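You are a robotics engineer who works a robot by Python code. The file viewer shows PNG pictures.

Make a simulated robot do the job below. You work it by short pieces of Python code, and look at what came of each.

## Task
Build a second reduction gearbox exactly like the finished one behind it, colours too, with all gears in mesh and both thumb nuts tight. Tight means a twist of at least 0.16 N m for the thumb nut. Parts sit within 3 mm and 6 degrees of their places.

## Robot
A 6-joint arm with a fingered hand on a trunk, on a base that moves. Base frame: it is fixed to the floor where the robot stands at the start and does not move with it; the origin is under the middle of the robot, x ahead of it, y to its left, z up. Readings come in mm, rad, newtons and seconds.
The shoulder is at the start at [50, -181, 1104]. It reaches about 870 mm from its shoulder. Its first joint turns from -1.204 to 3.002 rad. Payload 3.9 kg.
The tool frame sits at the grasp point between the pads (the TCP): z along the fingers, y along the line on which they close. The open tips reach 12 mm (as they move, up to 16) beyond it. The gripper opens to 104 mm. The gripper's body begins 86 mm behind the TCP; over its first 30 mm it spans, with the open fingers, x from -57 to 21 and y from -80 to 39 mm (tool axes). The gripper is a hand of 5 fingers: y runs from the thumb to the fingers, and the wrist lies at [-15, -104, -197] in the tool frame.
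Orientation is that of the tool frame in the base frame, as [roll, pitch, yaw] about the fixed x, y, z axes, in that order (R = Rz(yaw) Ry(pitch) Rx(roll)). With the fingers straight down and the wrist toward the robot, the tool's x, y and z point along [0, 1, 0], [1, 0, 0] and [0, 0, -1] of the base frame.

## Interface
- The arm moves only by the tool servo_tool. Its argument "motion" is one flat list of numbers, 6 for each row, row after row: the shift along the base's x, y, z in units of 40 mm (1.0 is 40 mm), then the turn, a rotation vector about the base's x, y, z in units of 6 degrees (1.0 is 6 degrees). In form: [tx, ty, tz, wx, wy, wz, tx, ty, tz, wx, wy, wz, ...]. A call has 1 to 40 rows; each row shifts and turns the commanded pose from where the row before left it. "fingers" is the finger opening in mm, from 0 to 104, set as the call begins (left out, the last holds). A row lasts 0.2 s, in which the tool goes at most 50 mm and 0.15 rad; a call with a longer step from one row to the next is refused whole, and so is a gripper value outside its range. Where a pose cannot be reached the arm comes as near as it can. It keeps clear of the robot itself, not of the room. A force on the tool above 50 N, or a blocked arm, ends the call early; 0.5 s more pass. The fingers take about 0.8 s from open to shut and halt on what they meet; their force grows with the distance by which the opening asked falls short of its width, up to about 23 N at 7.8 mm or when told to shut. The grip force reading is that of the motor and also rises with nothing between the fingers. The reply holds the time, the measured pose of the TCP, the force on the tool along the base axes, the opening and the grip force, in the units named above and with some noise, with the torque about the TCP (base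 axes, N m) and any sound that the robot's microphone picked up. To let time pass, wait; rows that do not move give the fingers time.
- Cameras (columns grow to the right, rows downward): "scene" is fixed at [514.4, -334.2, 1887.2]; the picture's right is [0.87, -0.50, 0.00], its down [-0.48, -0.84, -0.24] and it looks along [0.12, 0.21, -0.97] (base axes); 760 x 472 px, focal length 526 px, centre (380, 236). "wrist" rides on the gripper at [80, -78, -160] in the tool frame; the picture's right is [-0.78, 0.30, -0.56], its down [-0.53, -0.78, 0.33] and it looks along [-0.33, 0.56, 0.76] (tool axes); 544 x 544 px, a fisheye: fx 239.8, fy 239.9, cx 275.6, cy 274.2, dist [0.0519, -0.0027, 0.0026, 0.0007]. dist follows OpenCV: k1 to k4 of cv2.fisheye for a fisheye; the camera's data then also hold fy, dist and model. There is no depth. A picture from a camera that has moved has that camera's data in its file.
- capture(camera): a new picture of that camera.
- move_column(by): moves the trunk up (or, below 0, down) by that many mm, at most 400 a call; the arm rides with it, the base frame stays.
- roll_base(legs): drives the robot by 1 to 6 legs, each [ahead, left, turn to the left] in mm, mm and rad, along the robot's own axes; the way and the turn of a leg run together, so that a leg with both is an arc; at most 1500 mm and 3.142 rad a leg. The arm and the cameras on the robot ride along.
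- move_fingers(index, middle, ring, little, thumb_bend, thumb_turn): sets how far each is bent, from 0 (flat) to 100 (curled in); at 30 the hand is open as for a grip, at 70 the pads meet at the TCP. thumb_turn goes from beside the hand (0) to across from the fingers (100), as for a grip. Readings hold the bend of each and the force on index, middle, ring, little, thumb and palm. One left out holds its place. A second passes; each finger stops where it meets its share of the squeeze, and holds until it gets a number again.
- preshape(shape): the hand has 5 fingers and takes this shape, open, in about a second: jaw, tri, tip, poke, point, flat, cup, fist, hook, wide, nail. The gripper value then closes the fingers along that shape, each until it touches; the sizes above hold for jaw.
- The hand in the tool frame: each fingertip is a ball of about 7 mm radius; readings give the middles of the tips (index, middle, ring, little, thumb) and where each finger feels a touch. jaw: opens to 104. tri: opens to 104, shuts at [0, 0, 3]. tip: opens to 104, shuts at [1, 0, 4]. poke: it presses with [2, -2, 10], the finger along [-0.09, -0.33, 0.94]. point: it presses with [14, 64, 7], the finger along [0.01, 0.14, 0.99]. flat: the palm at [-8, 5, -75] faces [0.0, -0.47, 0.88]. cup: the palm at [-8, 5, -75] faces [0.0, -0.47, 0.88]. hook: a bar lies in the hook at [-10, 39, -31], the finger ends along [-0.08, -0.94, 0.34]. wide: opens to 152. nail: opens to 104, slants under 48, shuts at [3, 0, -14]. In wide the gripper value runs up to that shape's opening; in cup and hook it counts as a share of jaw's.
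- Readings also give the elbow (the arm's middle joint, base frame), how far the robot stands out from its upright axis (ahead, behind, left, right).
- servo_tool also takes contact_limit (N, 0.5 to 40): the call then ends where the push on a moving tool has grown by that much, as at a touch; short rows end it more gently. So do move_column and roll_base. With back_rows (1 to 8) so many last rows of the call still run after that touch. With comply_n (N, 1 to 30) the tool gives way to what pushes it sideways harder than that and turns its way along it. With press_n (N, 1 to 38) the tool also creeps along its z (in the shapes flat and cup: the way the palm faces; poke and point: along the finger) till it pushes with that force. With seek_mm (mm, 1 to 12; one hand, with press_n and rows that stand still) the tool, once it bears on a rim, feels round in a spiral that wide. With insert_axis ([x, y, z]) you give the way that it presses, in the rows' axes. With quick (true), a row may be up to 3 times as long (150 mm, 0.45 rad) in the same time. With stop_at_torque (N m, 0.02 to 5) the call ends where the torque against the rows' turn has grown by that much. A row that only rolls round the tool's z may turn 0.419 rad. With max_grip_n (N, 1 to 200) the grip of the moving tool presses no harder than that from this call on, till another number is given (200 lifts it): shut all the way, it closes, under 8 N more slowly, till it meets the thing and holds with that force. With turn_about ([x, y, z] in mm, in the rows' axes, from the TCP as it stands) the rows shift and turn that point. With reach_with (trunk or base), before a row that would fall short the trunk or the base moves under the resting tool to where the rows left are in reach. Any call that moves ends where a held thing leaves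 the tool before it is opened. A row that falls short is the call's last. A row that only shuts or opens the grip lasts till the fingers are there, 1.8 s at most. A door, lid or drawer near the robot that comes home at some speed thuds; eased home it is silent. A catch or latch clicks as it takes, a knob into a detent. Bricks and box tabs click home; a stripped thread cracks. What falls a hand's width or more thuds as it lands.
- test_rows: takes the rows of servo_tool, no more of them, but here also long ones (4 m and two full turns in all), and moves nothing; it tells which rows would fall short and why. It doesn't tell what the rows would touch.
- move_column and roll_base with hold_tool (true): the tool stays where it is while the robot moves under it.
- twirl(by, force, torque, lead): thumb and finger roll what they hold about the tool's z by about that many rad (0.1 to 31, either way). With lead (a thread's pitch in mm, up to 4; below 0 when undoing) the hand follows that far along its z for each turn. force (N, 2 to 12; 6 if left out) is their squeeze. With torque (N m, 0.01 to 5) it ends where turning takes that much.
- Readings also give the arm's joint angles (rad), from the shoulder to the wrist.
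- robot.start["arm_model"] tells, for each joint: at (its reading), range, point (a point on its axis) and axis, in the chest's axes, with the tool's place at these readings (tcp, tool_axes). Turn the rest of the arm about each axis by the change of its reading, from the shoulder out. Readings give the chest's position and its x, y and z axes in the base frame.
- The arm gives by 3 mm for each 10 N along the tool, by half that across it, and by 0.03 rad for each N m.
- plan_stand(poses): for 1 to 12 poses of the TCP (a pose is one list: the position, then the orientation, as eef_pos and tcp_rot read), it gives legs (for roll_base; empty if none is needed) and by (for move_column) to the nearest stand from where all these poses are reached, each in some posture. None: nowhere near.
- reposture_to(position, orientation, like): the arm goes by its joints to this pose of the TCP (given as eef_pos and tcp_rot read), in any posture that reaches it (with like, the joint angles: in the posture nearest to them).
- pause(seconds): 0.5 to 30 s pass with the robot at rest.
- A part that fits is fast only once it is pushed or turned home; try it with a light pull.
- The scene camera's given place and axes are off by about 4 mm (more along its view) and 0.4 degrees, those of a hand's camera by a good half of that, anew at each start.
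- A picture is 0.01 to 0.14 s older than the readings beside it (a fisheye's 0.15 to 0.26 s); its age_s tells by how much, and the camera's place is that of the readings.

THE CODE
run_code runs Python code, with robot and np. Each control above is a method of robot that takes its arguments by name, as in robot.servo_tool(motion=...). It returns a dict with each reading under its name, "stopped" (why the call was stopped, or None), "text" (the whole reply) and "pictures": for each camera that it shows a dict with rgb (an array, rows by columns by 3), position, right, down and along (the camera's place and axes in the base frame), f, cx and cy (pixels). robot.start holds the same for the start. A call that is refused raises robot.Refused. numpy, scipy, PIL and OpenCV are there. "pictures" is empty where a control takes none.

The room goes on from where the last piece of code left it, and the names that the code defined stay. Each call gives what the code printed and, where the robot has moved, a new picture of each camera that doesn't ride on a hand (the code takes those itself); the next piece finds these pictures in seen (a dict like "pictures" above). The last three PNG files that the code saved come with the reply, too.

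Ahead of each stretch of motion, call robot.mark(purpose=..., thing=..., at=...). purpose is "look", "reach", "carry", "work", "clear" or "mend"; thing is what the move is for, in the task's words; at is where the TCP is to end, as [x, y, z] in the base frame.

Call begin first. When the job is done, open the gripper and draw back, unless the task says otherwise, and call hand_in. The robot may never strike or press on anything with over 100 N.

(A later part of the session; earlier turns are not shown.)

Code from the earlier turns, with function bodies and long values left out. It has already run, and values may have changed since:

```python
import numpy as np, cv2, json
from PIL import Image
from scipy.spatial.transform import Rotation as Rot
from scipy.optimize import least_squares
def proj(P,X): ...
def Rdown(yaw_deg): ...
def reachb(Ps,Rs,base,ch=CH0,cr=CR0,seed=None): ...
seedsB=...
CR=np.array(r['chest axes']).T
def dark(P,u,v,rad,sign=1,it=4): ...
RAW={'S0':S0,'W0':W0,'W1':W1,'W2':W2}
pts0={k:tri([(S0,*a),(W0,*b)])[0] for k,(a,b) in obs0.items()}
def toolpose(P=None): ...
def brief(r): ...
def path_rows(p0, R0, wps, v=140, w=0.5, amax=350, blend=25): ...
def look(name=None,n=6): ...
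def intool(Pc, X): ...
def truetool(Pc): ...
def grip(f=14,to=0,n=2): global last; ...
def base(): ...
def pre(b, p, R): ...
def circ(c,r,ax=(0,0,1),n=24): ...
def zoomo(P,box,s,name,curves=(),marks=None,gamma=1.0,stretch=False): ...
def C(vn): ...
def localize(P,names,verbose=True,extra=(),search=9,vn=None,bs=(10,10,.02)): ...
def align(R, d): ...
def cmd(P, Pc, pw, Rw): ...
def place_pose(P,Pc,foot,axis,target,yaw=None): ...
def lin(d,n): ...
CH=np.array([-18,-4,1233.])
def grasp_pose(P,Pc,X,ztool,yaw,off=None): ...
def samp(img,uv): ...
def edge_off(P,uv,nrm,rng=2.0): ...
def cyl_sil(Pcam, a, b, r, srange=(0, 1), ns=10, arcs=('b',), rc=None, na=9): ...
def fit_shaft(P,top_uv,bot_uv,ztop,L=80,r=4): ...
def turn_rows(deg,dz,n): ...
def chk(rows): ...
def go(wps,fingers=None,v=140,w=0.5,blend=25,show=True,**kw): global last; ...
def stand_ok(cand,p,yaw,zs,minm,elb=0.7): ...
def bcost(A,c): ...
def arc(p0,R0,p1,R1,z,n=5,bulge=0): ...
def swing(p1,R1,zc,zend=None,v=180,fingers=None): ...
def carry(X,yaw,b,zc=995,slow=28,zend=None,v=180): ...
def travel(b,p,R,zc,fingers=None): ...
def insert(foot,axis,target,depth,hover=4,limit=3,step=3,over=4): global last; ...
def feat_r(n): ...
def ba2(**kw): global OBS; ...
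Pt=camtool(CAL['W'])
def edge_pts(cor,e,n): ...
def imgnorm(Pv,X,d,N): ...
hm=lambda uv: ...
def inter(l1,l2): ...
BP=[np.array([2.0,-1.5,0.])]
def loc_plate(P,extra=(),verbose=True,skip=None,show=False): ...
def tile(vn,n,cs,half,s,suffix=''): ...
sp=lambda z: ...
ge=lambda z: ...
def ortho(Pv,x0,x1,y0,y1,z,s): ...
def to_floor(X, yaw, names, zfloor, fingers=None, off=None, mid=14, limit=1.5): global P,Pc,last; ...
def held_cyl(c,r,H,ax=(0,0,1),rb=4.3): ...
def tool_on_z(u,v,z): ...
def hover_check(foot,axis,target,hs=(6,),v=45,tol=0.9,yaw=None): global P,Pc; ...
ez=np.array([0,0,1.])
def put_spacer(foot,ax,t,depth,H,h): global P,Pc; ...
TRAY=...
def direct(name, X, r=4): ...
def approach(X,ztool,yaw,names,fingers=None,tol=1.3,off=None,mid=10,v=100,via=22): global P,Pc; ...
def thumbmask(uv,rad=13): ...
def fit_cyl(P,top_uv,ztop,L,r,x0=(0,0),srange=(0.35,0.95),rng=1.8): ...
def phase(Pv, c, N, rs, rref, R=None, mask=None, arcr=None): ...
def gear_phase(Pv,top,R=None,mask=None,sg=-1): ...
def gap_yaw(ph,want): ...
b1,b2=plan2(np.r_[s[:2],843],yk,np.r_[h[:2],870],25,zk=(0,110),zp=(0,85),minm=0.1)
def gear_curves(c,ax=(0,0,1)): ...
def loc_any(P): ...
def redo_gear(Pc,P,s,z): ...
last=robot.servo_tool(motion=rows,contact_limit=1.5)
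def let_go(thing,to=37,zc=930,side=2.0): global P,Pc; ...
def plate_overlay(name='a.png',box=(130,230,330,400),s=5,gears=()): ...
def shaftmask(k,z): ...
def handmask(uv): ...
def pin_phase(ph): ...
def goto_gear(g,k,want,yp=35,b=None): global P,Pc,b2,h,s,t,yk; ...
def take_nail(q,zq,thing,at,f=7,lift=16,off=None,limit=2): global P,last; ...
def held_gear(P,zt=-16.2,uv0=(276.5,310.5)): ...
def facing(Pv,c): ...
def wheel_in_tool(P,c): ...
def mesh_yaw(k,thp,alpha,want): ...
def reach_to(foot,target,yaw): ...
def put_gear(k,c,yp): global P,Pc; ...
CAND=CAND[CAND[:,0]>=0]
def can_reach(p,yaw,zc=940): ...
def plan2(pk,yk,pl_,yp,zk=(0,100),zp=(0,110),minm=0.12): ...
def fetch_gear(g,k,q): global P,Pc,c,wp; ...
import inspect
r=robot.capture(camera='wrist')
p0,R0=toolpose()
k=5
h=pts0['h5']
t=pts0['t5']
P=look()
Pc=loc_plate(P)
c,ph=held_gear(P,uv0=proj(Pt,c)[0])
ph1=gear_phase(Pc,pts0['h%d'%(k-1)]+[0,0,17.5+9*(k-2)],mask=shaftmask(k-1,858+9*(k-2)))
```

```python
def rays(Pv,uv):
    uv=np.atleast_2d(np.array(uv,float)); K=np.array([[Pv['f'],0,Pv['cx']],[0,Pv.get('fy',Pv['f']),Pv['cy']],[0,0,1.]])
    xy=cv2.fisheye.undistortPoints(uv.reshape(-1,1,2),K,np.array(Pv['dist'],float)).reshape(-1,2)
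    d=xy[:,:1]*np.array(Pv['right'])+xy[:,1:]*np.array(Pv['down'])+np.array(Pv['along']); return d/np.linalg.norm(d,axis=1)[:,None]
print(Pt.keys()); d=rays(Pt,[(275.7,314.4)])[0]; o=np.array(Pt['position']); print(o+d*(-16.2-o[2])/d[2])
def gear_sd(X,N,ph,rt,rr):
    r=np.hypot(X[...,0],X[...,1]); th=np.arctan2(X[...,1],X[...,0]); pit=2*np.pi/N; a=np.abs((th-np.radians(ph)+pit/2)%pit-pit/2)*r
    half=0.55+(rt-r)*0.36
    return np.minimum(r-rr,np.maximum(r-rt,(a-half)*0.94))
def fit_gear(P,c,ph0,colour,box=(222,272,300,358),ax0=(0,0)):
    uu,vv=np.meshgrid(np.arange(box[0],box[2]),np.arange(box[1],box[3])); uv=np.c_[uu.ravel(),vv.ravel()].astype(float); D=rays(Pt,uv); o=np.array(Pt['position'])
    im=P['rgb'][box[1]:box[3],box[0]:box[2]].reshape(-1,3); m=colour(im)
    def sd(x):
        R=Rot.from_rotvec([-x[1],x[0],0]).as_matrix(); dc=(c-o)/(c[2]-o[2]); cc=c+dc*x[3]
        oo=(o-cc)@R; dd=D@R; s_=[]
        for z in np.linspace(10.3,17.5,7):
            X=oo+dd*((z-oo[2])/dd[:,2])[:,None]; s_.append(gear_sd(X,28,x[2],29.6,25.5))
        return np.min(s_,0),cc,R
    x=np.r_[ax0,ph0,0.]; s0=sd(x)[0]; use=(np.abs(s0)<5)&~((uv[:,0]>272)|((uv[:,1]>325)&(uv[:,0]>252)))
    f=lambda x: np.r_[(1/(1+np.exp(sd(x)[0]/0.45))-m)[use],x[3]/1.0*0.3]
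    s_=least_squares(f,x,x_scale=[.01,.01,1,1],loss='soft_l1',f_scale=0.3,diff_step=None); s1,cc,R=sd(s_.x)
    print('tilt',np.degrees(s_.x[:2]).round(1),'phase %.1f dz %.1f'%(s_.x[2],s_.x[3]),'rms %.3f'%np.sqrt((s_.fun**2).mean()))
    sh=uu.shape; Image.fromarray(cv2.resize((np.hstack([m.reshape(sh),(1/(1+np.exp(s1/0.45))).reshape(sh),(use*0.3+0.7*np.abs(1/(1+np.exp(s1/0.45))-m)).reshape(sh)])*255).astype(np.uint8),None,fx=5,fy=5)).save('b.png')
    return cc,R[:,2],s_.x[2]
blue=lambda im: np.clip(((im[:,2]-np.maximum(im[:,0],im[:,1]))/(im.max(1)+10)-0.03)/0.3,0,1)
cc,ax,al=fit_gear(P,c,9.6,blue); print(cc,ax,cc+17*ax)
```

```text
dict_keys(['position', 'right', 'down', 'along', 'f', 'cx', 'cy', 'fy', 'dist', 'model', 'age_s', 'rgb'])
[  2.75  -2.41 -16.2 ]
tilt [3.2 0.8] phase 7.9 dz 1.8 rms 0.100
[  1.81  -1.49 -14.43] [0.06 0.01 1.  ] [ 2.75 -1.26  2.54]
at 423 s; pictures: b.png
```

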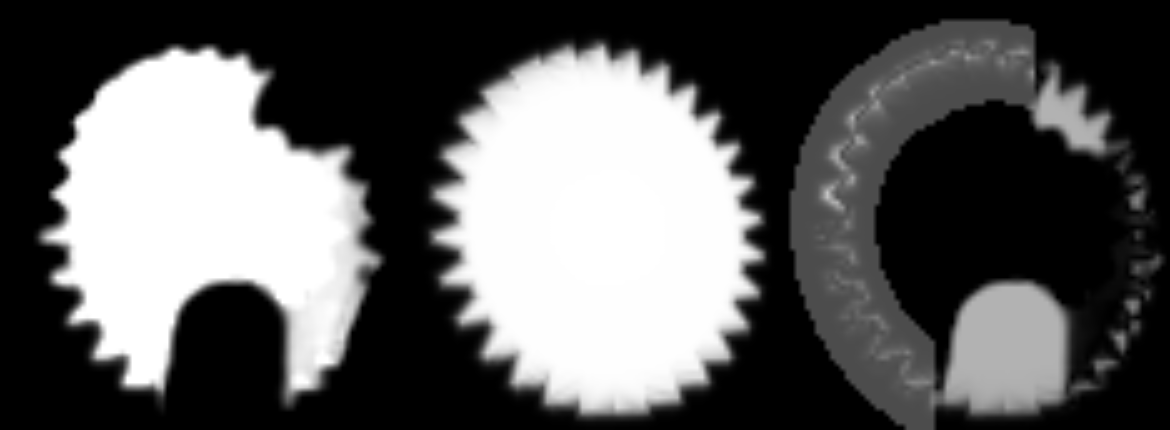

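```python
yp=mesh_yaw(5,23.4,8.4,37); foot=np.array([2.75,-1.5,1.7]); print(yp,reach_to(foot,h+[0,0,33],yp))
robot.mark(purpose='carry',thing='blue gear',at=[float(h[0]),float(h[1]),877.])
pc,Rw=place_pose(P,Pc,foot,ez,t+[0,0,6],yp); go([(pc,Rw)],v=45,w=0.25)
P=look(); Pc=loc_plate(P,extra=[]); pt,Rt=truetool(Pc); print('foot-target',pt+Rt@foot-t,'yaw',np.degrees(np.arctan2(Rt[1,1],Rt[0,1])),Rt[:,2])
c,ph=held_gear(P,uv0=proj(Pt,c)[0]); wheel_in_tool(P,c); cc,ax,al=fit_gear(P,c,8.4,blue); print(cc,ax,cc+17*ax)
zoomo(P,(170,230,320,380),6,'a.png',gear_curves(c)+[proj(Pc,circ(pts0['t%d'%j],2.7,n=12)) for j in range(1,6)]+[proj(Pc,circ(h,8)),proj(Pc,circ(pts0['studB'],3,n=8))])
```

```text
39.9807783519024 True
t 424.6 pos [605.3, -1.1, 913.3] rot [-3.139, 0.003, 2.269] F [0.1, 0.0, -0.2] T [-0.01, 0.02, -0.02] gap 21.8 grip 3.4 stopped None
    ['touch: [[1.2, 9.8, -11.6], -, -, -, [-0.9, -17.2, -14.7]]', "joints allow a turn about the tool's z of: [0.175, -1.222]", 'stops so far: 1']
plate inliers [19, 24, 12, 7] rms 0.27 b [  1.9  -4.7 -15.4] d [-0.2  0.1  0.3  0.8  0.8  0.7]
foot-target [-0.39 -0.38  5.29] yaw 39.150224104952606 [ 0. -0. -1.]
held [275.7 314.4] [  2.77  -2.4  -16.2 ] [[13.91, 0.9, 0.18], [9.02, 0.25, 0.35]]
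wheel phase in tool [[8.83, 0.29], [9.38, 0.84]]
tilt [2.6 0.4] phase 8.3 dz 1.1 rms 0.106
[  2.17  -1.82 -15.07] [0.04 0.01 1.  ] [ 2.93 -1.7   1.92]
at 425 s; pictures: scene, b.png, a.png
```

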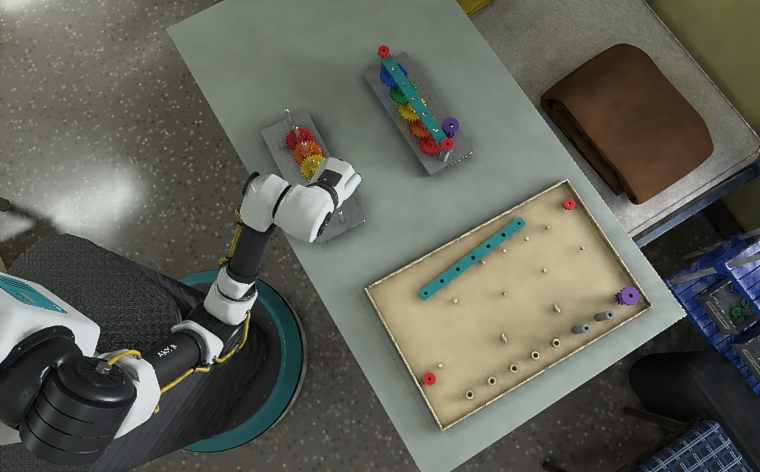

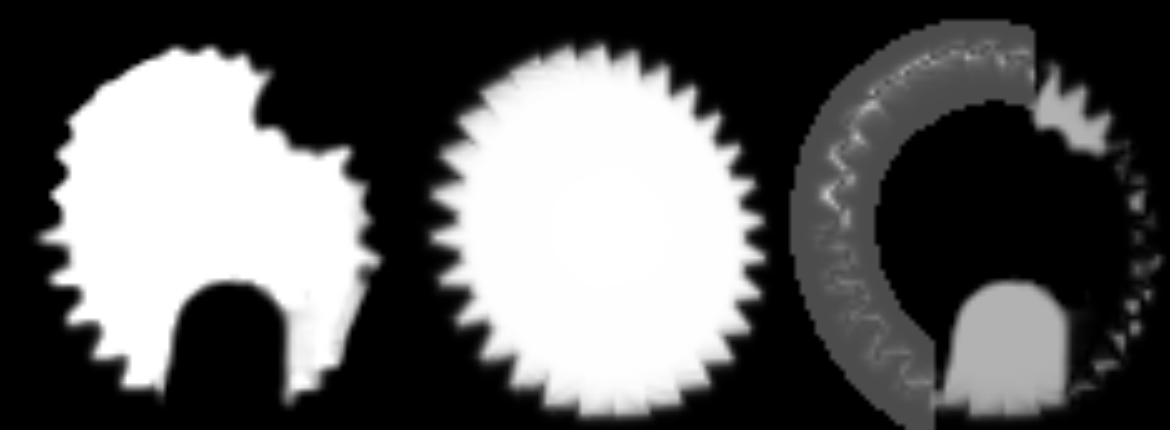

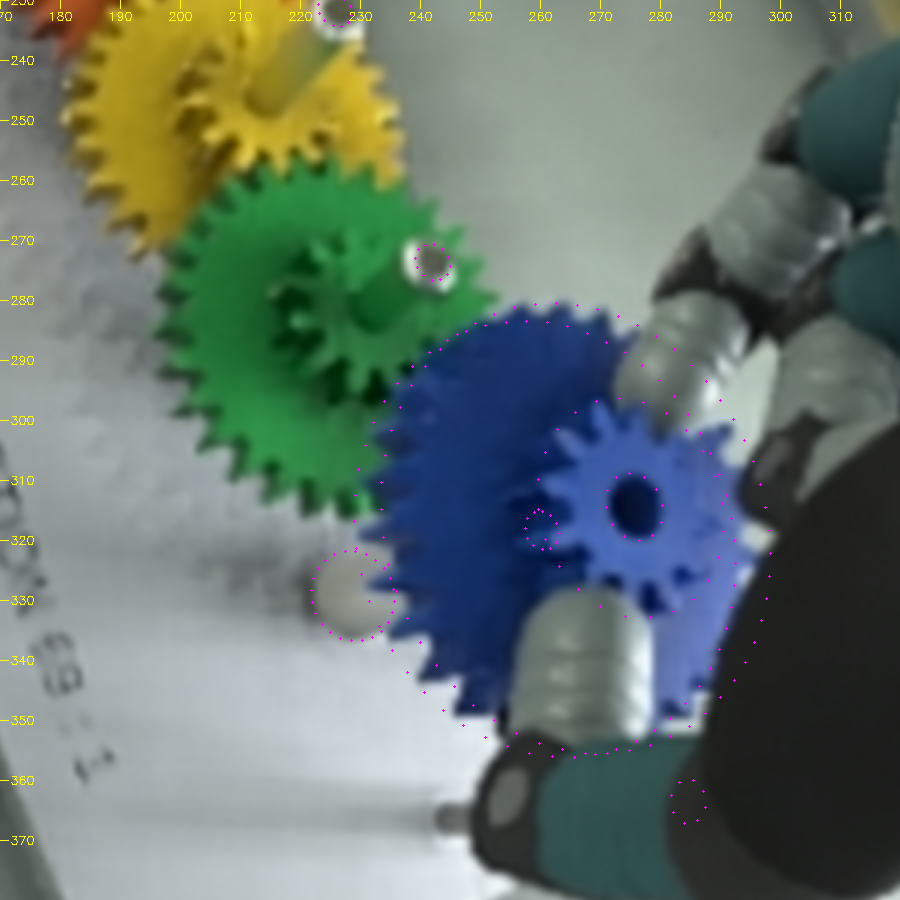

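```python
foot=np.array([2.85,-1.7,1.7]); yp=40.3
pc,Rw=place_pose(P,Pc,foot,ez,t+[0,0,2],yp); p0,R0=toolpose(P); seat=65-9*(k-1)
rows=path_rows(p0,R0,[(pc,Rw)],v=25,w=0.15)+lin([0,0,-6],3)+lin([0,0,-(seat-18)],int(np.ceil((seat-18)/4.5)))+lin([0,0,-19],9); assert chk(rows)
last=robot.servo_tool(motion=rows,contact_limit=2.0); brief(last); print(last['finger forces'])
P=look(); Pc=loc_plate(P)
zoomo(P,(190,240,320,370),7,'a.png',[proj(Pc,circ(t,2.7,n=12))])
```

```text
t 428.5 pos [605.6, -1.0, 877.7] rot [-3.141, 0.002, 2.286] F [0.1, -0.3, 0.8] T [0.0, 0.06, 0.0] gap 21.1 grip 3.9 stopped stopped in row 17: the force on the tool changed by as much as was asked; the commanded pose now lies on the row's line, as far along as the tool got
    ['touch: [[0.8, 10.0, -9.3], -, -, -, [1.1, -17.6, -10.0]]', "joints allow a turn about the tool's z of: [0.349, -1.222]", 'stops so far: 1', "stopped in row 17: the force on the tool changed by as much as was asked; the commanded pose now lies on the row's line, as far along as the tool got"]
[4.7, 0.1, 0.1, 0.0, 5.7, 0.1]
plate inliers [20, 29, 14, 7] rms 0.12 b [ 2.  -2.8 -1.3] d [-0.2  0.1  0.2  1.4 -0.6  0.9]
at 428 s; pictures: scene, a.png
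```

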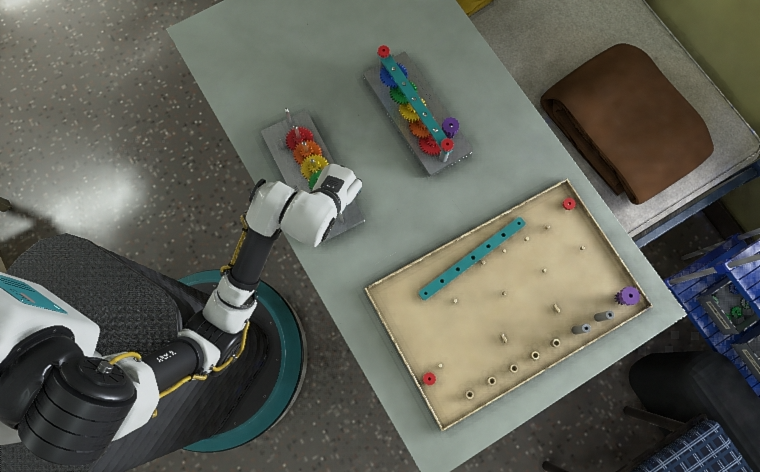

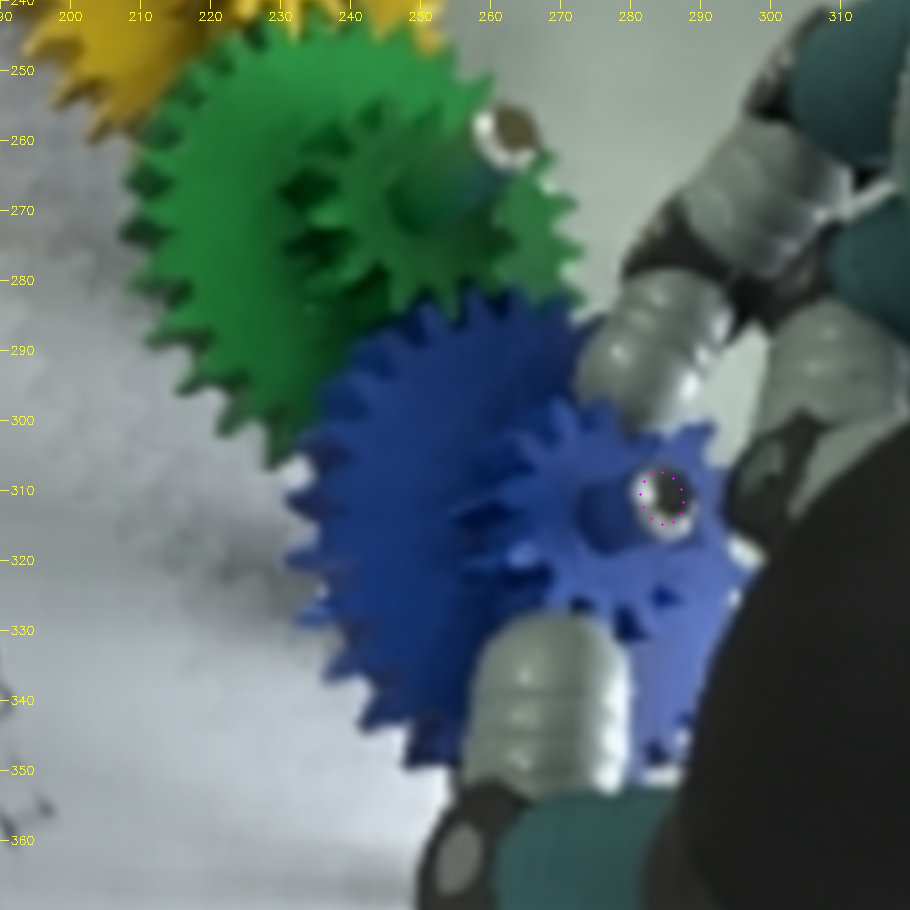

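```python
let_go('blue gear',zc=935); TRAY.remove('blue'); RAW['G5']=P; G5c=Pc
plate_overlay('a.png',(130,160,330,400),4,gears=(3,4,5))
Image.fromarray(np.clip(P['rgb'],0,255).astype(np.uint8)).resize((1088,1088),Image.BICUBIC).save('b.png')
```

```text
t 430.0 pos [605.6, -0.9, 877.4] rot [-3.141, 0.002, 2.286] F [0.1, 0.2, -0.4] T [-0.01, 0.0, -0.01] gap 36.1 grip 0.0 stopped None
    ['mean force: [-0.02, -0.18, 0.34]', "joints allow a turn about the tool's z of: [0.349, -1.222]", 'stops so far: 1']
t 431.4 pos [607.6, -2.6, 934.8] rot [3.14, 0.002, 2.286] F [-0.1, 0.2, 0.8] T [0.02, 0.01, -0.01] gap 37.3 grip 0.1 stopped None
    ["joints allow a turn about the tool's z of: [0.349, -1.047]", 'stops so far: 1']
plate inliers [15, 27, 15, 13] rms 0.17 b [ 0.7 -3.6 -2.4] d [-0.2  0.1  2.  -0.7  1.2 -1.2]
at 431 s; pictures: scene, a.png, b.png
```

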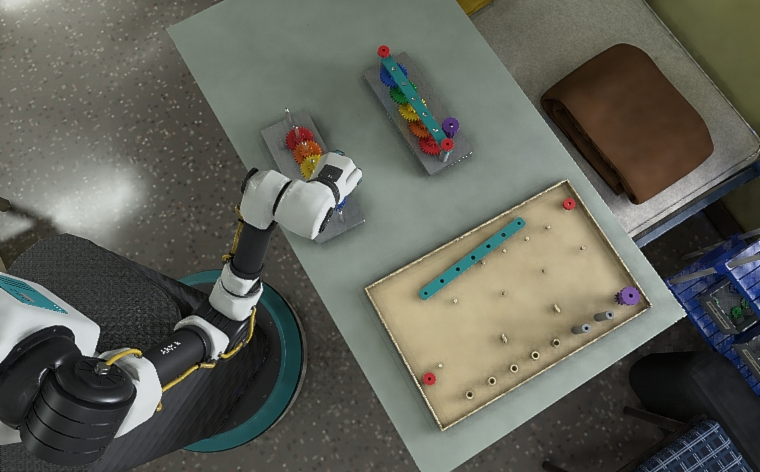

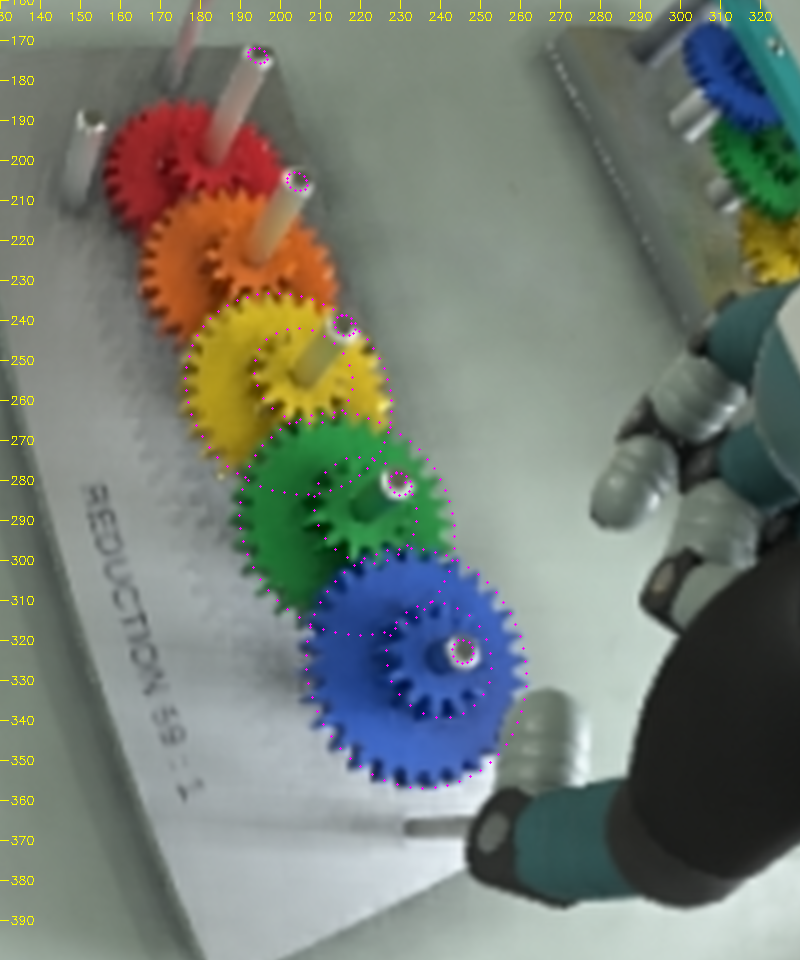

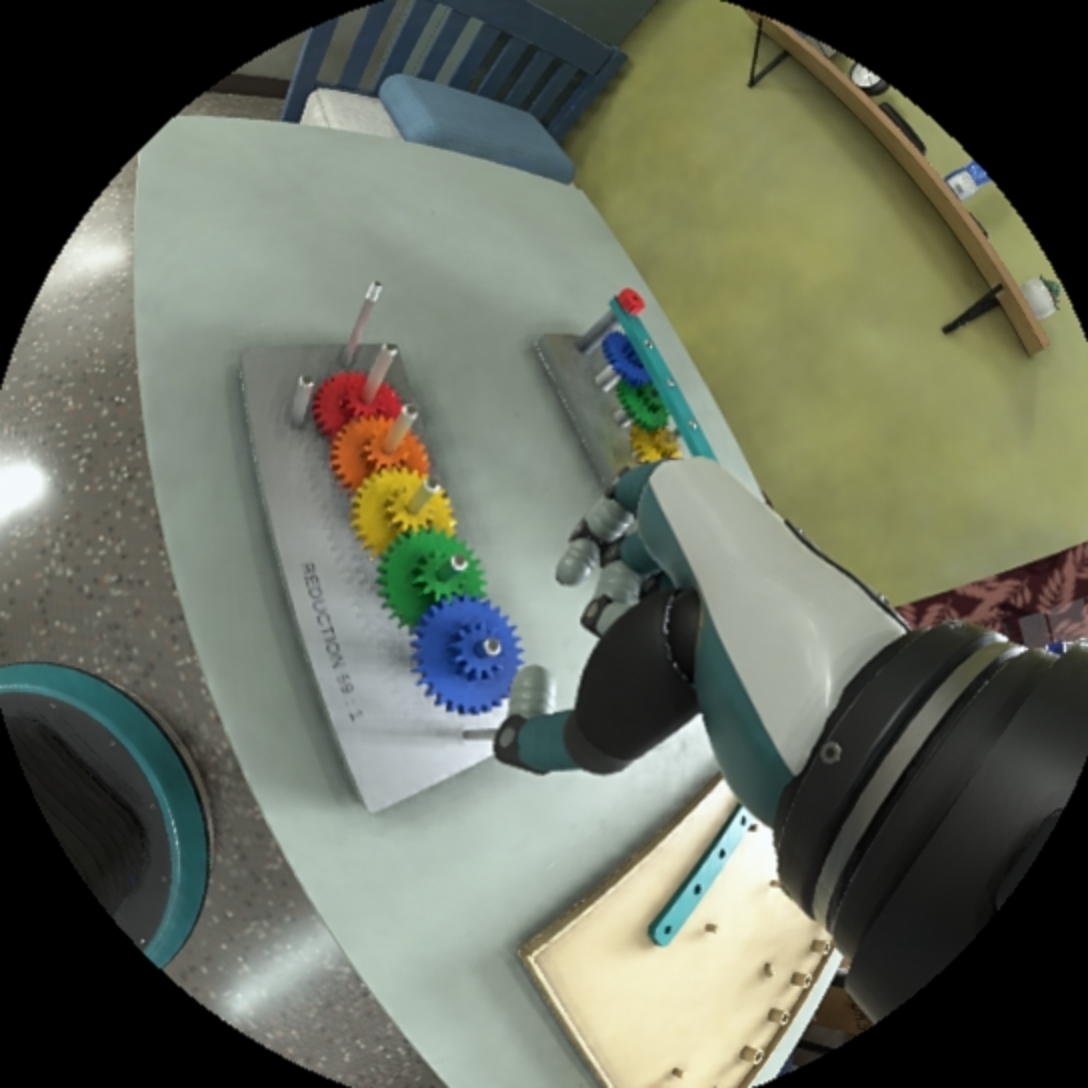

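```python
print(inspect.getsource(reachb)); print(CH,CR,seedsB[0]); A=np.array(CAND); print(A.shape,[np.unique(A[:,i].round(2)) for i in range(3)])
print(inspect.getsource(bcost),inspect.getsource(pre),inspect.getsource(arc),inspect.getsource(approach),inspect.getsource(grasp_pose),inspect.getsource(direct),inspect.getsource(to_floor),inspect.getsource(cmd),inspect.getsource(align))
print(robot.start['arm_model']); print(last['text'])
```

```text
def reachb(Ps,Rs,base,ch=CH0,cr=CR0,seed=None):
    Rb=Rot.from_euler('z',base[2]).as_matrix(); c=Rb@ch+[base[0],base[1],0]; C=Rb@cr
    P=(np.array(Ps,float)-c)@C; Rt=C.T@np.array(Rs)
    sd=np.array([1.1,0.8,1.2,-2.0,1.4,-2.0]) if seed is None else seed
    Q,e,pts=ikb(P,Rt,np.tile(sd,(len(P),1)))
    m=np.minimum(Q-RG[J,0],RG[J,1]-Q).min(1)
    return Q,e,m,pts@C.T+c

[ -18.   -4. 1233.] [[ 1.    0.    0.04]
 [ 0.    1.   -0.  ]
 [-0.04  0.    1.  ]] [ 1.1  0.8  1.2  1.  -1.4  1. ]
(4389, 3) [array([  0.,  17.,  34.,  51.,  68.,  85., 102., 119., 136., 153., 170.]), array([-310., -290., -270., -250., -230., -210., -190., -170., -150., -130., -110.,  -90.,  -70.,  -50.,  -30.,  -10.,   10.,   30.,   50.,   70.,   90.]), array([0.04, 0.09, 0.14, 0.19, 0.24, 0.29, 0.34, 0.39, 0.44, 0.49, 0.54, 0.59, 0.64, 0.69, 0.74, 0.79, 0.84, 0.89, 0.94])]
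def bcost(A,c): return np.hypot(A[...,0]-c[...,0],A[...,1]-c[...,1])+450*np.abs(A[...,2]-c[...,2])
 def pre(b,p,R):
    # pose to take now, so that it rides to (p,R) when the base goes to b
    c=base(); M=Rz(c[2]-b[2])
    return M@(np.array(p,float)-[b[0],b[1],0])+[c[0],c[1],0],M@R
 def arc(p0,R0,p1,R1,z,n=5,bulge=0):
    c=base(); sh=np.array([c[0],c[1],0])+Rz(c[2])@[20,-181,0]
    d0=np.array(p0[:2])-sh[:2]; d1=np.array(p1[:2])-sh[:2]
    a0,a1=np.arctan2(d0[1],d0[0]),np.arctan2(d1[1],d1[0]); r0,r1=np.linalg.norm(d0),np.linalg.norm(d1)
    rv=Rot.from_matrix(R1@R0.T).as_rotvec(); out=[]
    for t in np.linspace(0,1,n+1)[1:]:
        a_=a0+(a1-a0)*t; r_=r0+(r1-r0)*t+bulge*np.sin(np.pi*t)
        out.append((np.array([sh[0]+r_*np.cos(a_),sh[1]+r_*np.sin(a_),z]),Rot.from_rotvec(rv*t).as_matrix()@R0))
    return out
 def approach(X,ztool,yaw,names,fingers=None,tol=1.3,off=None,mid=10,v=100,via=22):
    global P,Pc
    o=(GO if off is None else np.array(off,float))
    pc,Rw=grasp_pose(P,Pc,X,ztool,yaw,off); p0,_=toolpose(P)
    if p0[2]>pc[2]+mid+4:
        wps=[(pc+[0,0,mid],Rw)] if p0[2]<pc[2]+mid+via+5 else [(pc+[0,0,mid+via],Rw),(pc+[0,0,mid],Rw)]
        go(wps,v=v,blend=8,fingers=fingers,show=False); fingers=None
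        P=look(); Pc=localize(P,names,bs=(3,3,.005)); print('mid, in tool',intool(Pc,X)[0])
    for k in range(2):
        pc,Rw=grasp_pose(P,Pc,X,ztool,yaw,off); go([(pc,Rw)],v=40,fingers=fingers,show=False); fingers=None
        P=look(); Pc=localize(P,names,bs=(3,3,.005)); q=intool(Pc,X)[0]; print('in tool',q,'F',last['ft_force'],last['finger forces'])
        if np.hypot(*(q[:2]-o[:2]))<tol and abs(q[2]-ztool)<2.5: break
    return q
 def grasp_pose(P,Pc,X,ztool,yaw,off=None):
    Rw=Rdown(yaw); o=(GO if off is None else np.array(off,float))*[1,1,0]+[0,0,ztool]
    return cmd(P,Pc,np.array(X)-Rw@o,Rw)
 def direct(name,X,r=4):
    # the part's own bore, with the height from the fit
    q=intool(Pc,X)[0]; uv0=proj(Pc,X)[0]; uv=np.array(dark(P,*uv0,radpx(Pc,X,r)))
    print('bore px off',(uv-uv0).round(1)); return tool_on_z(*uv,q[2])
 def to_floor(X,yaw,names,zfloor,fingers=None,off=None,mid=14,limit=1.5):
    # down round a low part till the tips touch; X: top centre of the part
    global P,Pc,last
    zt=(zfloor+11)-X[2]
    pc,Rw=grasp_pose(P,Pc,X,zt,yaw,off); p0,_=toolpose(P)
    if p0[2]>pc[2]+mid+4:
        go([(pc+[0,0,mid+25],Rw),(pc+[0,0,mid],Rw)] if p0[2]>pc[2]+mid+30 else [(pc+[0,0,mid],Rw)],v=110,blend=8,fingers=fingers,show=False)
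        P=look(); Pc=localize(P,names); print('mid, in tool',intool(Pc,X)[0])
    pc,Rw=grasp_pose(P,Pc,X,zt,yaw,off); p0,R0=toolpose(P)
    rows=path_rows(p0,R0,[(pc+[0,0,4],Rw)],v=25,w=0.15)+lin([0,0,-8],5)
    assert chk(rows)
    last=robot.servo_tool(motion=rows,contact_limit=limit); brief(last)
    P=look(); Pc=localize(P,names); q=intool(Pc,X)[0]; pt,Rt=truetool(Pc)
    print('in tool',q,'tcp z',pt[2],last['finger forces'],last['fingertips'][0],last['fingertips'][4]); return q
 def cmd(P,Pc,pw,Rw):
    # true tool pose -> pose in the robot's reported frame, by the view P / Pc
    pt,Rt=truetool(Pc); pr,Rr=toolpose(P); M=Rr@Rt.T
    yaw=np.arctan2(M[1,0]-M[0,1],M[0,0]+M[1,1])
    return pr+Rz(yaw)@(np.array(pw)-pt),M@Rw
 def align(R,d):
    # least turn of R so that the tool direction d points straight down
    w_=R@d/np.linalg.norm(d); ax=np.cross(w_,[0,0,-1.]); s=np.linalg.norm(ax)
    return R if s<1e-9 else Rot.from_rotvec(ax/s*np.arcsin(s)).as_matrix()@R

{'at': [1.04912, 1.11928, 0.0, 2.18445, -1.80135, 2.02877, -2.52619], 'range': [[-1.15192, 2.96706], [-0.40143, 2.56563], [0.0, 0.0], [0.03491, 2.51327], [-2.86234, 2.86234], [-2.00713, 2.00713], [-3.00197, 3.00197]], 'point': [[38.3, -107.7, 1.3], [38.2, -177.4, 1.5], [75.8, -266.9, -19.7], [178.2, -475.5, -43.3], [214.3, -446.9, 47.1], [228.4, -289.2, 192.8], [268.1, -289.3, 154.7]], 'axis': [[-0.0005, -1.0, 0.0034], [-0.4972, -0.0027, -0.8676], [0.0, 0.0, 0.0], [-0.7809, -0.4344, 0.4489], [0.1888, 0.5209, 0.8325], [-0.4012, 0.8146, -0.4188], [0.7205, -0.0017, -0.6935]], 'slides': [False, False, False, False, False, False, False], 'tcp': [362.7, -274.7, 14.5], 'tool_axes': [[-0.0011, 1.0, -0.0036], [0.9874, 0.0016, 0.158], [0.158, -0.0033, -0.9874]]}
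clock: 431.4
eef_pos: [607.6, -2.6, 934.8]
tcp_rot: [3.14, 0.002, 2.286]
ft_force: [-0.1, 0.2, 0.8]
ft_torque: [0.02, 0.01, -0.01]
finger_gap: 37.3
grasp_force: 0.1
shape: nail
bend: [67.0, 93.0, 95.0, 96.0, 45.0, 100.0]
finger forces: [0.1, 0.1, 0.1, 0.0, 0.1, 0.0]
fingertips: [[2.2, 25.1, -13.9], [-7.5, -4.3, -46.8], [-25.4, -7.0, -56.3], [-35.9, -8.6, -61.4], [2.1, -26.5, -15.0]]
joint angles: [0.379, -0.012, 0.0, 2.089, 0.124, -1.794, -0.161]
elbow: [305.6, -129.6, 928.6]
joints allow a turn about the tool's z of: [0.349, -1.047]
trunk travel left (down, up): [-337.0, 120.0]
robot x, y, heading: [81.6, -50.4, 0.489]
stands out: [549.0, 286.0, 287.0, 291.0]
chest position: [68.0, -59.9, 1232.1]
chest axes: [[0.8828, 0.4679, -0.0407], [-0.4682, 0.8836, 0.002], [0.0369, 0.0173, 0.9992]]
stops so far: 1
at 431 s; pictures: none, as the robot has not moved
```

```python
CAND2=np.array([(x,y,th) for x in np.arange(0,171,17.) for y in np.arange(-410,171,20.) for th in np.arange(0.04,1.5,0.05)])
def summ(name,p,yaw,zs,minm=0.1,elb=0.55,cand=CAND2):
    ok,mm,Q,el=stand_ok(cand,p,yaw,zs,minm,elb); A=cand[ok]
    if not len(A): print(name,yaw,'none'); return ok
    i=bcost(A,base()).argmin(); print(name,'yaw',yaw,'n',len(A),'x',A[:,0].min(),A[:,0].max(),'y',A[:,1].min(),A[:,1].max(),'th',A[:,2].min().round(2),A[:,2].max().round(2),'nearest',A[i].round(2),Q[ok][i].round(2),el[ok][i].round())
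    return ok
import time; t0=time.time()
OK={}
for yaw in (0,15,30):
    OK['pil1',yaw]=summ('pil1',[899,-468,874],yaw,(0,))
    OK['pil2',yaw]=summ('pil2',[953,-470,874],yaw,(0,))
    OK['knob',yaw]=summ('knob',[1015,-461,867],yaw,(0,))
    OK['nut2',yaw]=summ('nut2',[1035,-245,836],yaw,(0,))
print(time.time()-t0)
```

```text
pil1 yaw 0 n 1233 x 17.0 170.0 y -410.0 10.0 th 0.04 1.14 nearest [136.   -70.     0.49] [ 0.78  0.86  0.67  0.7  -0.97 -0.18] [ 505. -362. 1092.]
pil2 yaw 0 n 546 x 68.0 170.0 y -410.0 -70.0 th 0.29 1.14 nearest [ 170.   -110.      0.49] [ 0.9   0.77  0.56  0.57 -0.94 -0.17] [ 558. -369. 1101.]
knob yaw 0 n 110 x 136.0 170.0 y -410.0 -190.0 th 0.69 1.14 nearest [ 170.   -210.      0.79] [ 0.72  0.94  0.57  0.65 -0.88  0.05] [ 606. -408. 1100.]
nut2 yaw 0 n 77 x 153.0 170.0 y -410.0 -90.0 th 0.94 1.49 nearest [170.   -90.     0.94] [ 0.62  0.94  0.55  0.6  -0.81  0.24] [ 622. -232. 1086.]
pil1 yaw 15 n 1027 x 17.0 170.0 y -410.0 -30.0 th 0.04 1.09 nearest [153.   -70.     0.49] [ 0.75  0.92  0.67  0.95 -1.04 -0.52] [ 516. -379. 1099.]
pil2 yaw 15 n 428 x 68.0 170.0 y -410.0 -110.0 th 0.34 1.09 nearest [ 170.   -150.      0.49] [ 0.94  0.75  0.56  0.71 -1.01 -0.46] [ 563. -402. 1106.]
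knob yaw 15 n 73 x 136.0 170.0 y -410.0 -230.0 th 0.74 1.09 nearest [ 170.   -270.      0.79] [ 0.77  0.9   0.6   0.75 -0.93 -0.21] [ 609. -452. 1098.]
nut2 yaw 15 n 49 x 153.0 170.0 y -410.0 -130.0 th 0.99 1.44 nearest [ 170.   -130.      0.99] [ 0.57  0.99  0.58  0.86 -0.81 -0.08] [ 629. -266. 1092.]
pil1 yaw 30 n 762 x 34.0 170.0 y -410.0 -70.0 th 0.09 1.04 nearest [ 153.   -110.      0.49] [ 0.88  0.87  0.57  1.   -1.14 -0.83] [ 533. -400. 1112.]
pil2 yaw 30 n 280 x 85.0 170.0 y -410.0 -150.0 th 0.39 1.04 nearest [ 170.   -230.      0.49] [ 0.94  0.67  0.64  0.76 -1.11 -0.63] [ 566. -457. 1095.]
knob yaw 30 n 30 x 153.0 170.0 y -410.0 -290.0 th 0.84 1.04 nearest [ 170.   -330.      0.84] [ 0.82  0.9   0.56  0.88 -0.99 -0.5 ] [ 623. -485. 1107.]
nut2 yaw 30 n 20 x 170.0 170.0 y -390.0 -190.0 th 1.09 1.34 nearest [ 170.   -210.      1.09] [ 0.57  1.03  0.55  1.05 -0.84 -0.35] [ 644. -308. 1100.]
79.14425897598267
at 431 s; pictures: none, as the robot has not moved
```

```python
cs=[proj(Pc,circ(pts0[n],3,n=10)) for n in ('studA','post','t1','t2')]+[proj(Pc,circ(np.r_[pts0[n][:2],840.5],3,n=10)) for n in ('studA','post','studB')]
zoomo(P,(135,130,215,220),10,'a.png',cs)
print(plan2([899,-468,874],5,[612,200,891],35,zk=(0,100),zp=(0,90),minm=0.1))
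print(plan2([899,-468,874],5,[602,-45,891],35,zk=(0,100),zp=(0,90),minm=0.1))
print(plan2([899,-468,874],-5,[602,-45,891],35,zk=(0,100),zp=(0,90),minm=0.1))
print(plan2([953,-470,874],-5,[602,-45,891],35,zk=(0,100),zp=(0,90),minm=0.1))
print(list(RAW.keys()))
```

```text
pick stand (153.0, -50.0, 0.48999999999999994) place stand (34.0, 70.0, 0.5399999999999999) cost 563
((153.0, -50.0, 0.48999999999999994), (34.0, 70.0, 0.5399999999999999))
pick stand (85.0, -170.0, 0.69) place stand None cost 360
((85.0, -170.0, 0.69), None)
pick stand (85.0, -170.0, 0.64) place stand None cost 338
((85.0, -170.0, 0.64), None)
pick stand (102.0, -250.0, 0.84) place stand None cost 509
((102.0, -250.0, 0.84), None)
['S0', 'W0', 'W1', 'W2', 'W3', 'W4', 'W5', 'W6', 'W7', 'W8', 'W9', 'W10', 'W11', 'W12', 'W13', 'S2', 'W14', 'W15', 'W16', 'G5']
at 431 s; pictures: a.png
```

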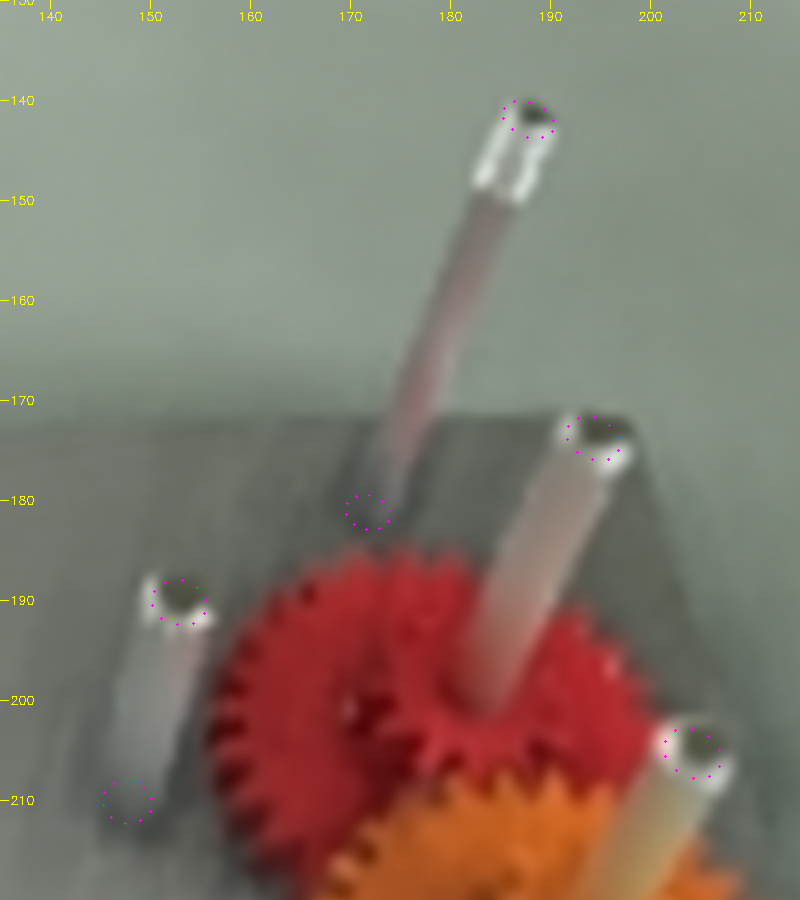

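```python
s=pts0['pil1']; yk=20; tA=pts0['studA']; tB=pts0['studB']
b1,b2=plan2(np.r_[s[:2],874],yk,np.r_[tA[:2],891],35,zk=(0,100),zp=(0,90),minm=0.1)
robot.mark(purpose='reach',thing='pillar',at=[float(s[0]),float(s[1]),875.])
last=robot.preshape(shape='tip'); brief(last)
travel(b1,np.r_[s[:2],940],Rdown(yk),940,fingers=30)
P=look(); Pc=localize(P,TRAY); print(intool(Pc,s))
zoomo(P,(150,200,350,400),5,'a.png',[proj(Pc,circ(pts0[n],8)) for n in ('pil1','pil2')]+[proj(Pc,circ(np.r_[pts0[n][:2],824],8)) for n in ('pil1','pil2')])
```

```text
pick stand (153.0, -90.0, 0.48999999999999994) place stand (0.0, 70.0, 0.48999999999999994) cost 603
t 432.3 pos [606.9, -4.2, 933.1] rot [-3.141, 0.002, 2.286] F [0.0, -0.4, 0.6] T [0.01, 0.03, 0.04] gap 91.5 grip 0.0 stopped None
    ['stops so far: 1']
t 438.9 pos [827.4, -427.6, 942.0] rot [3.141, -0.008, 1.927] F [0.3, -0.1, 0.8] T [-0.02, 0.0, 0.01] gap 29.5 grip 0.0 stopped None
    ["joints allow a turn about the tool's z of: [1.745, -0.175]", 'stops so far: 1']
t 440.6 pos [900.8, -463.5, 941.0] rot [3.141, -0.01, 1.93] F [0.7, -0.8, 0.3] T [0.0, 0.03, -0.01] gap 29.5 grip 0.1 stopped None
    ['stops so far: 1']
   base [153.6, -87.0, 0.49] want (153.0, -90.0, 0.48999999999999994)
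loc ['br4', 'br5', 'br6', 'br7', 'pil1', 'nut2'] rms 0.14 b [ 1.  -1.3 -1.7] d [-0.5  0.3  0.8 -0.9  3.7 -1.6] []
[[-2.91 -1.79 61.7 ]]
at 441 s; pictures: scene, a.png
```

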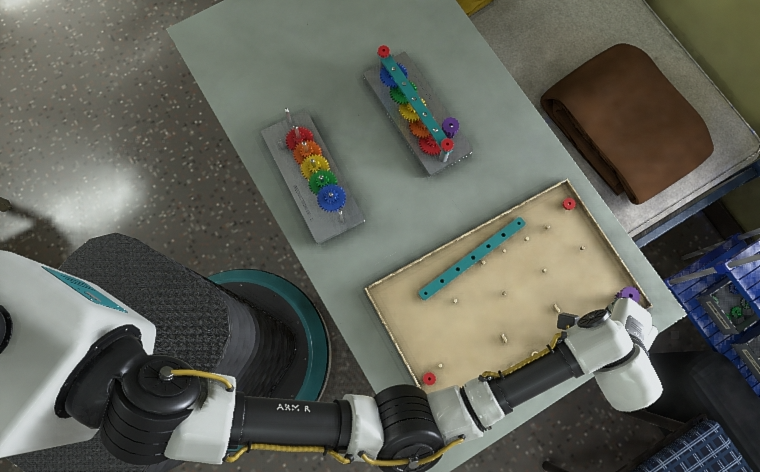

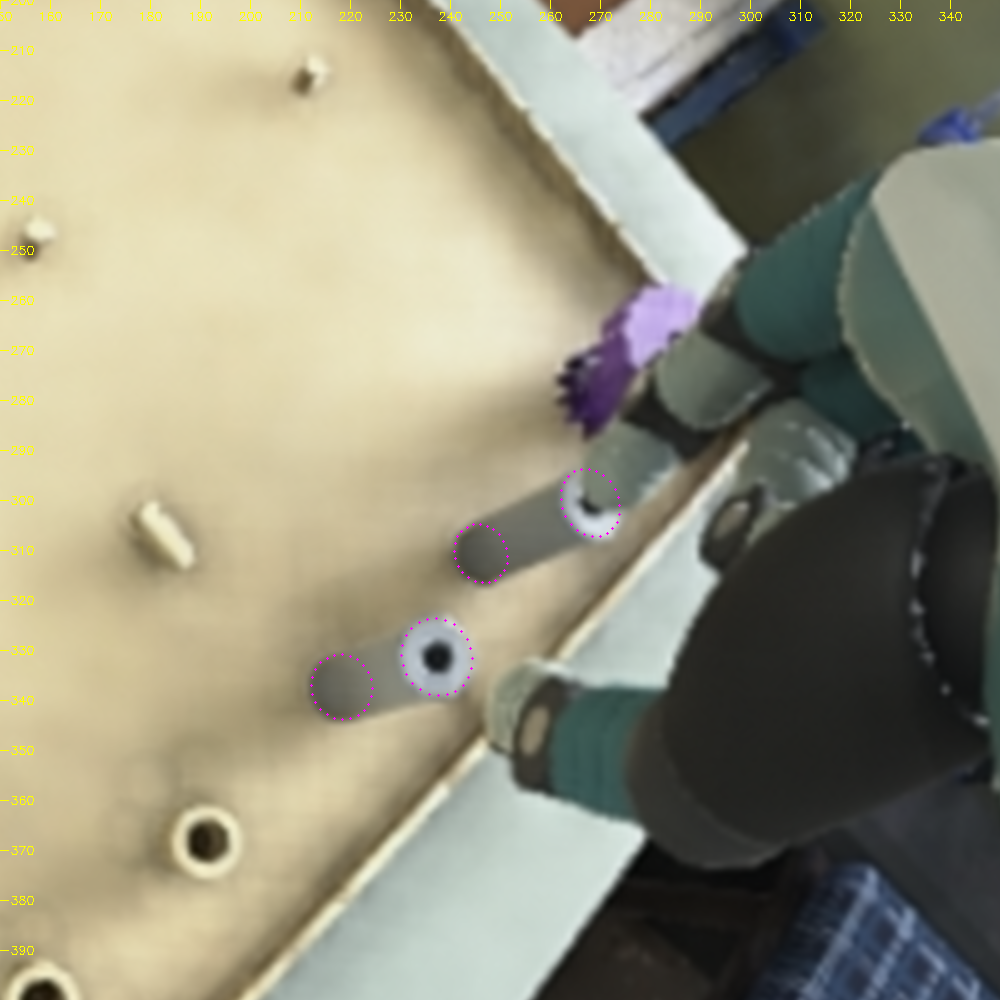

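```python
q=approach(s,-5,yk,TRAY,mid=14,tol=1.2); qd=direct('pil1',s,3.3); print(qd)
zoomo(P,(205,250,330,370),7,'a.png',[proj(Pc,circ(pts0[n],8)) for n in ('pil1','pil2')],marks=proj(Pt,np.array(last['fingertips'])[[0,4]]))
```

```text
loc ['br4', 'br5', 'br6', 'br7', 'pil1', 'nut2'] rms 0.19 b [ 0.  -1.2 -0.8] d [ 0.5 -0.3 -1.2  0.1  0.4 -1.1] []
mid, in tool [-0.96  2.57  9.64]
loc ['br5', 'br6', 'br7', 'nut2'] rms 0.08 b [-0.3 -0.4 -1.1] d [ 0.2 -0.2 -0.3  0.7  0.1  0.6] []
in tool [ 0.76  2.16 -5.57] F [1.5, -0.2, -0.7] [0.1, 0.0, 0.0, 0.0, 0.0, 0.1]
bore px off [0.2 0.6]
[ 0.51  1.76 -5.57]
at 443 s; pictures: scene, a.png
```

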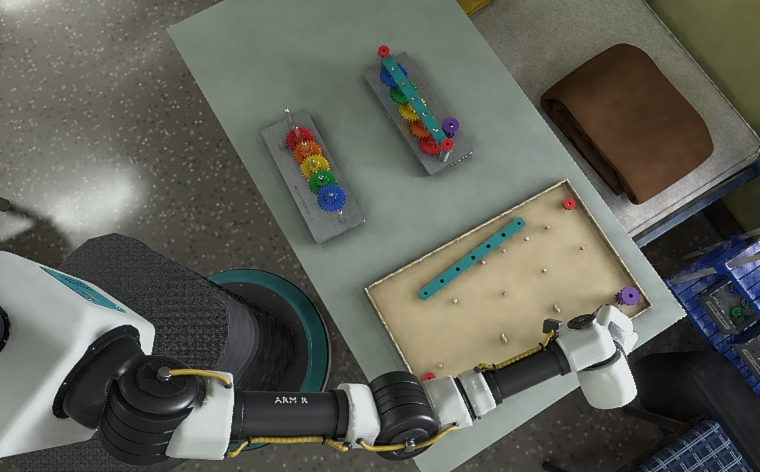

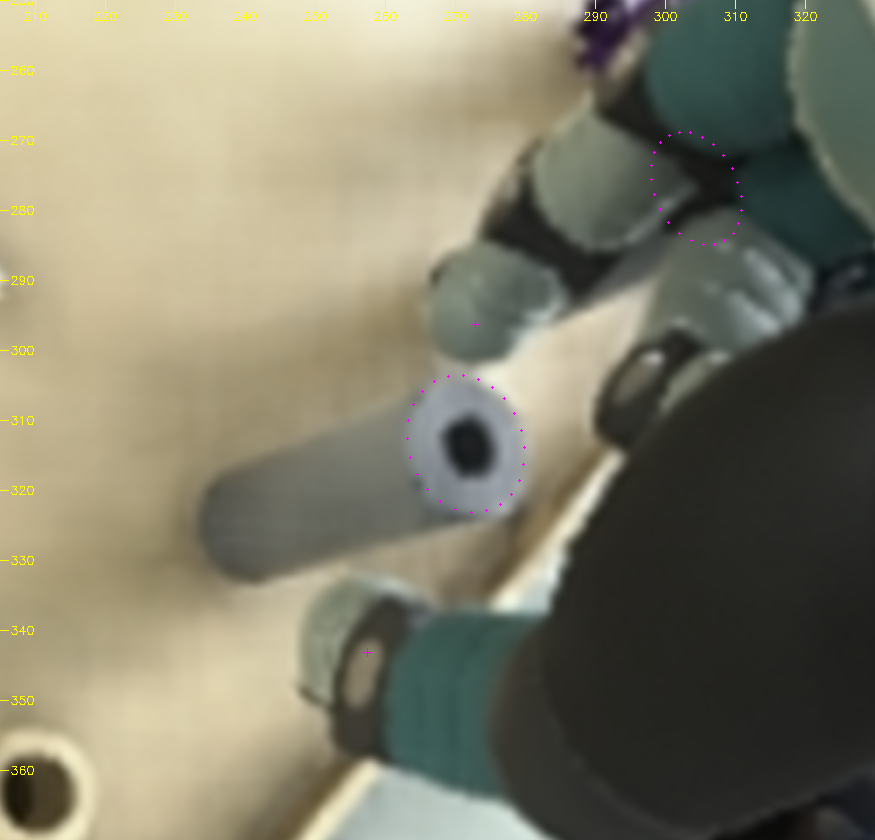

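```python
grip(7,n=4)
robot.mark(purpose='carry',thing='pillar',at=[float(tA[0]),float(tA[1]),891.])
p0,R0=toolpose(); go([(p0+[0,0,20],R0)],v=40); print(last['fingertips'],last['finger forces'])
P=look(); uv=dark(P,272,313.5,3.8); a_,b_,tg=fit_cyl(P,uv,-5.5,55,8,rng=2.5)
zoomo(P,(215,280,300,350),10,'a.png',held_cyl(a_,8,55,b_-a_,3.3),marks=tg)
```

```text
t 445.1 pos [898.6, -469.3, 873.9] rot [-3.138, -0.002, 1.92] F [-0.2, 0.0, -0.2] T [-0.05, -0.04, 0.02] gap 12.4 grip 7.4 stopped None
    ['mean force: [-0.02, 0.02, 0.04]', 'touch: [[0.8, 9.0, 4.1], -, -, -, [-0.3, -6.6, 2.1]]', "joints allow a turn about the tool's z of: [1.571, 0.0]", 'stops so far: 1']
   tips [-0.1, 13.9, 3.2] [0.0, -12.2, 3.5] [7.0, 0.0, 0.0, 0.0, 6.9, 0.0] [-0.02, 0.02, 0.04]
t 446.2 pos [900.1, -467.7, 893.8] rot [-3.138, 0.0, 1.92] F [-0.5, -0.4, -0.6] T [0.01, 0.01, 0.01] gap 12.4 grip 6.8 stopped None
    ['touch: [[0.9, 9.4, 4.2], -, -, -, [-0.2, -6.7, 2.9]]', "joints allow a turn about the tool's z of: [1.745, -0.175]", 'stops so far: 1']
[[-0.1, 13.9, 3.2], [-7.9, -1.8, -59.8], [-26.1, -5.3, -65.8], [-37.4, -5.7, -69.5], [0.0, -12.2, 3.5]] [7.0, 0.0, 0.0, 0.1, 7.0, 0.0]
cyl top [ 0.22  4.27 -5.5 ] foot [ 0.88 -0.39 49.3 ] tilt [ 0.69 -4.87] n 22 rms 0.39
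at 446 s; pictures: scene, a.png
```

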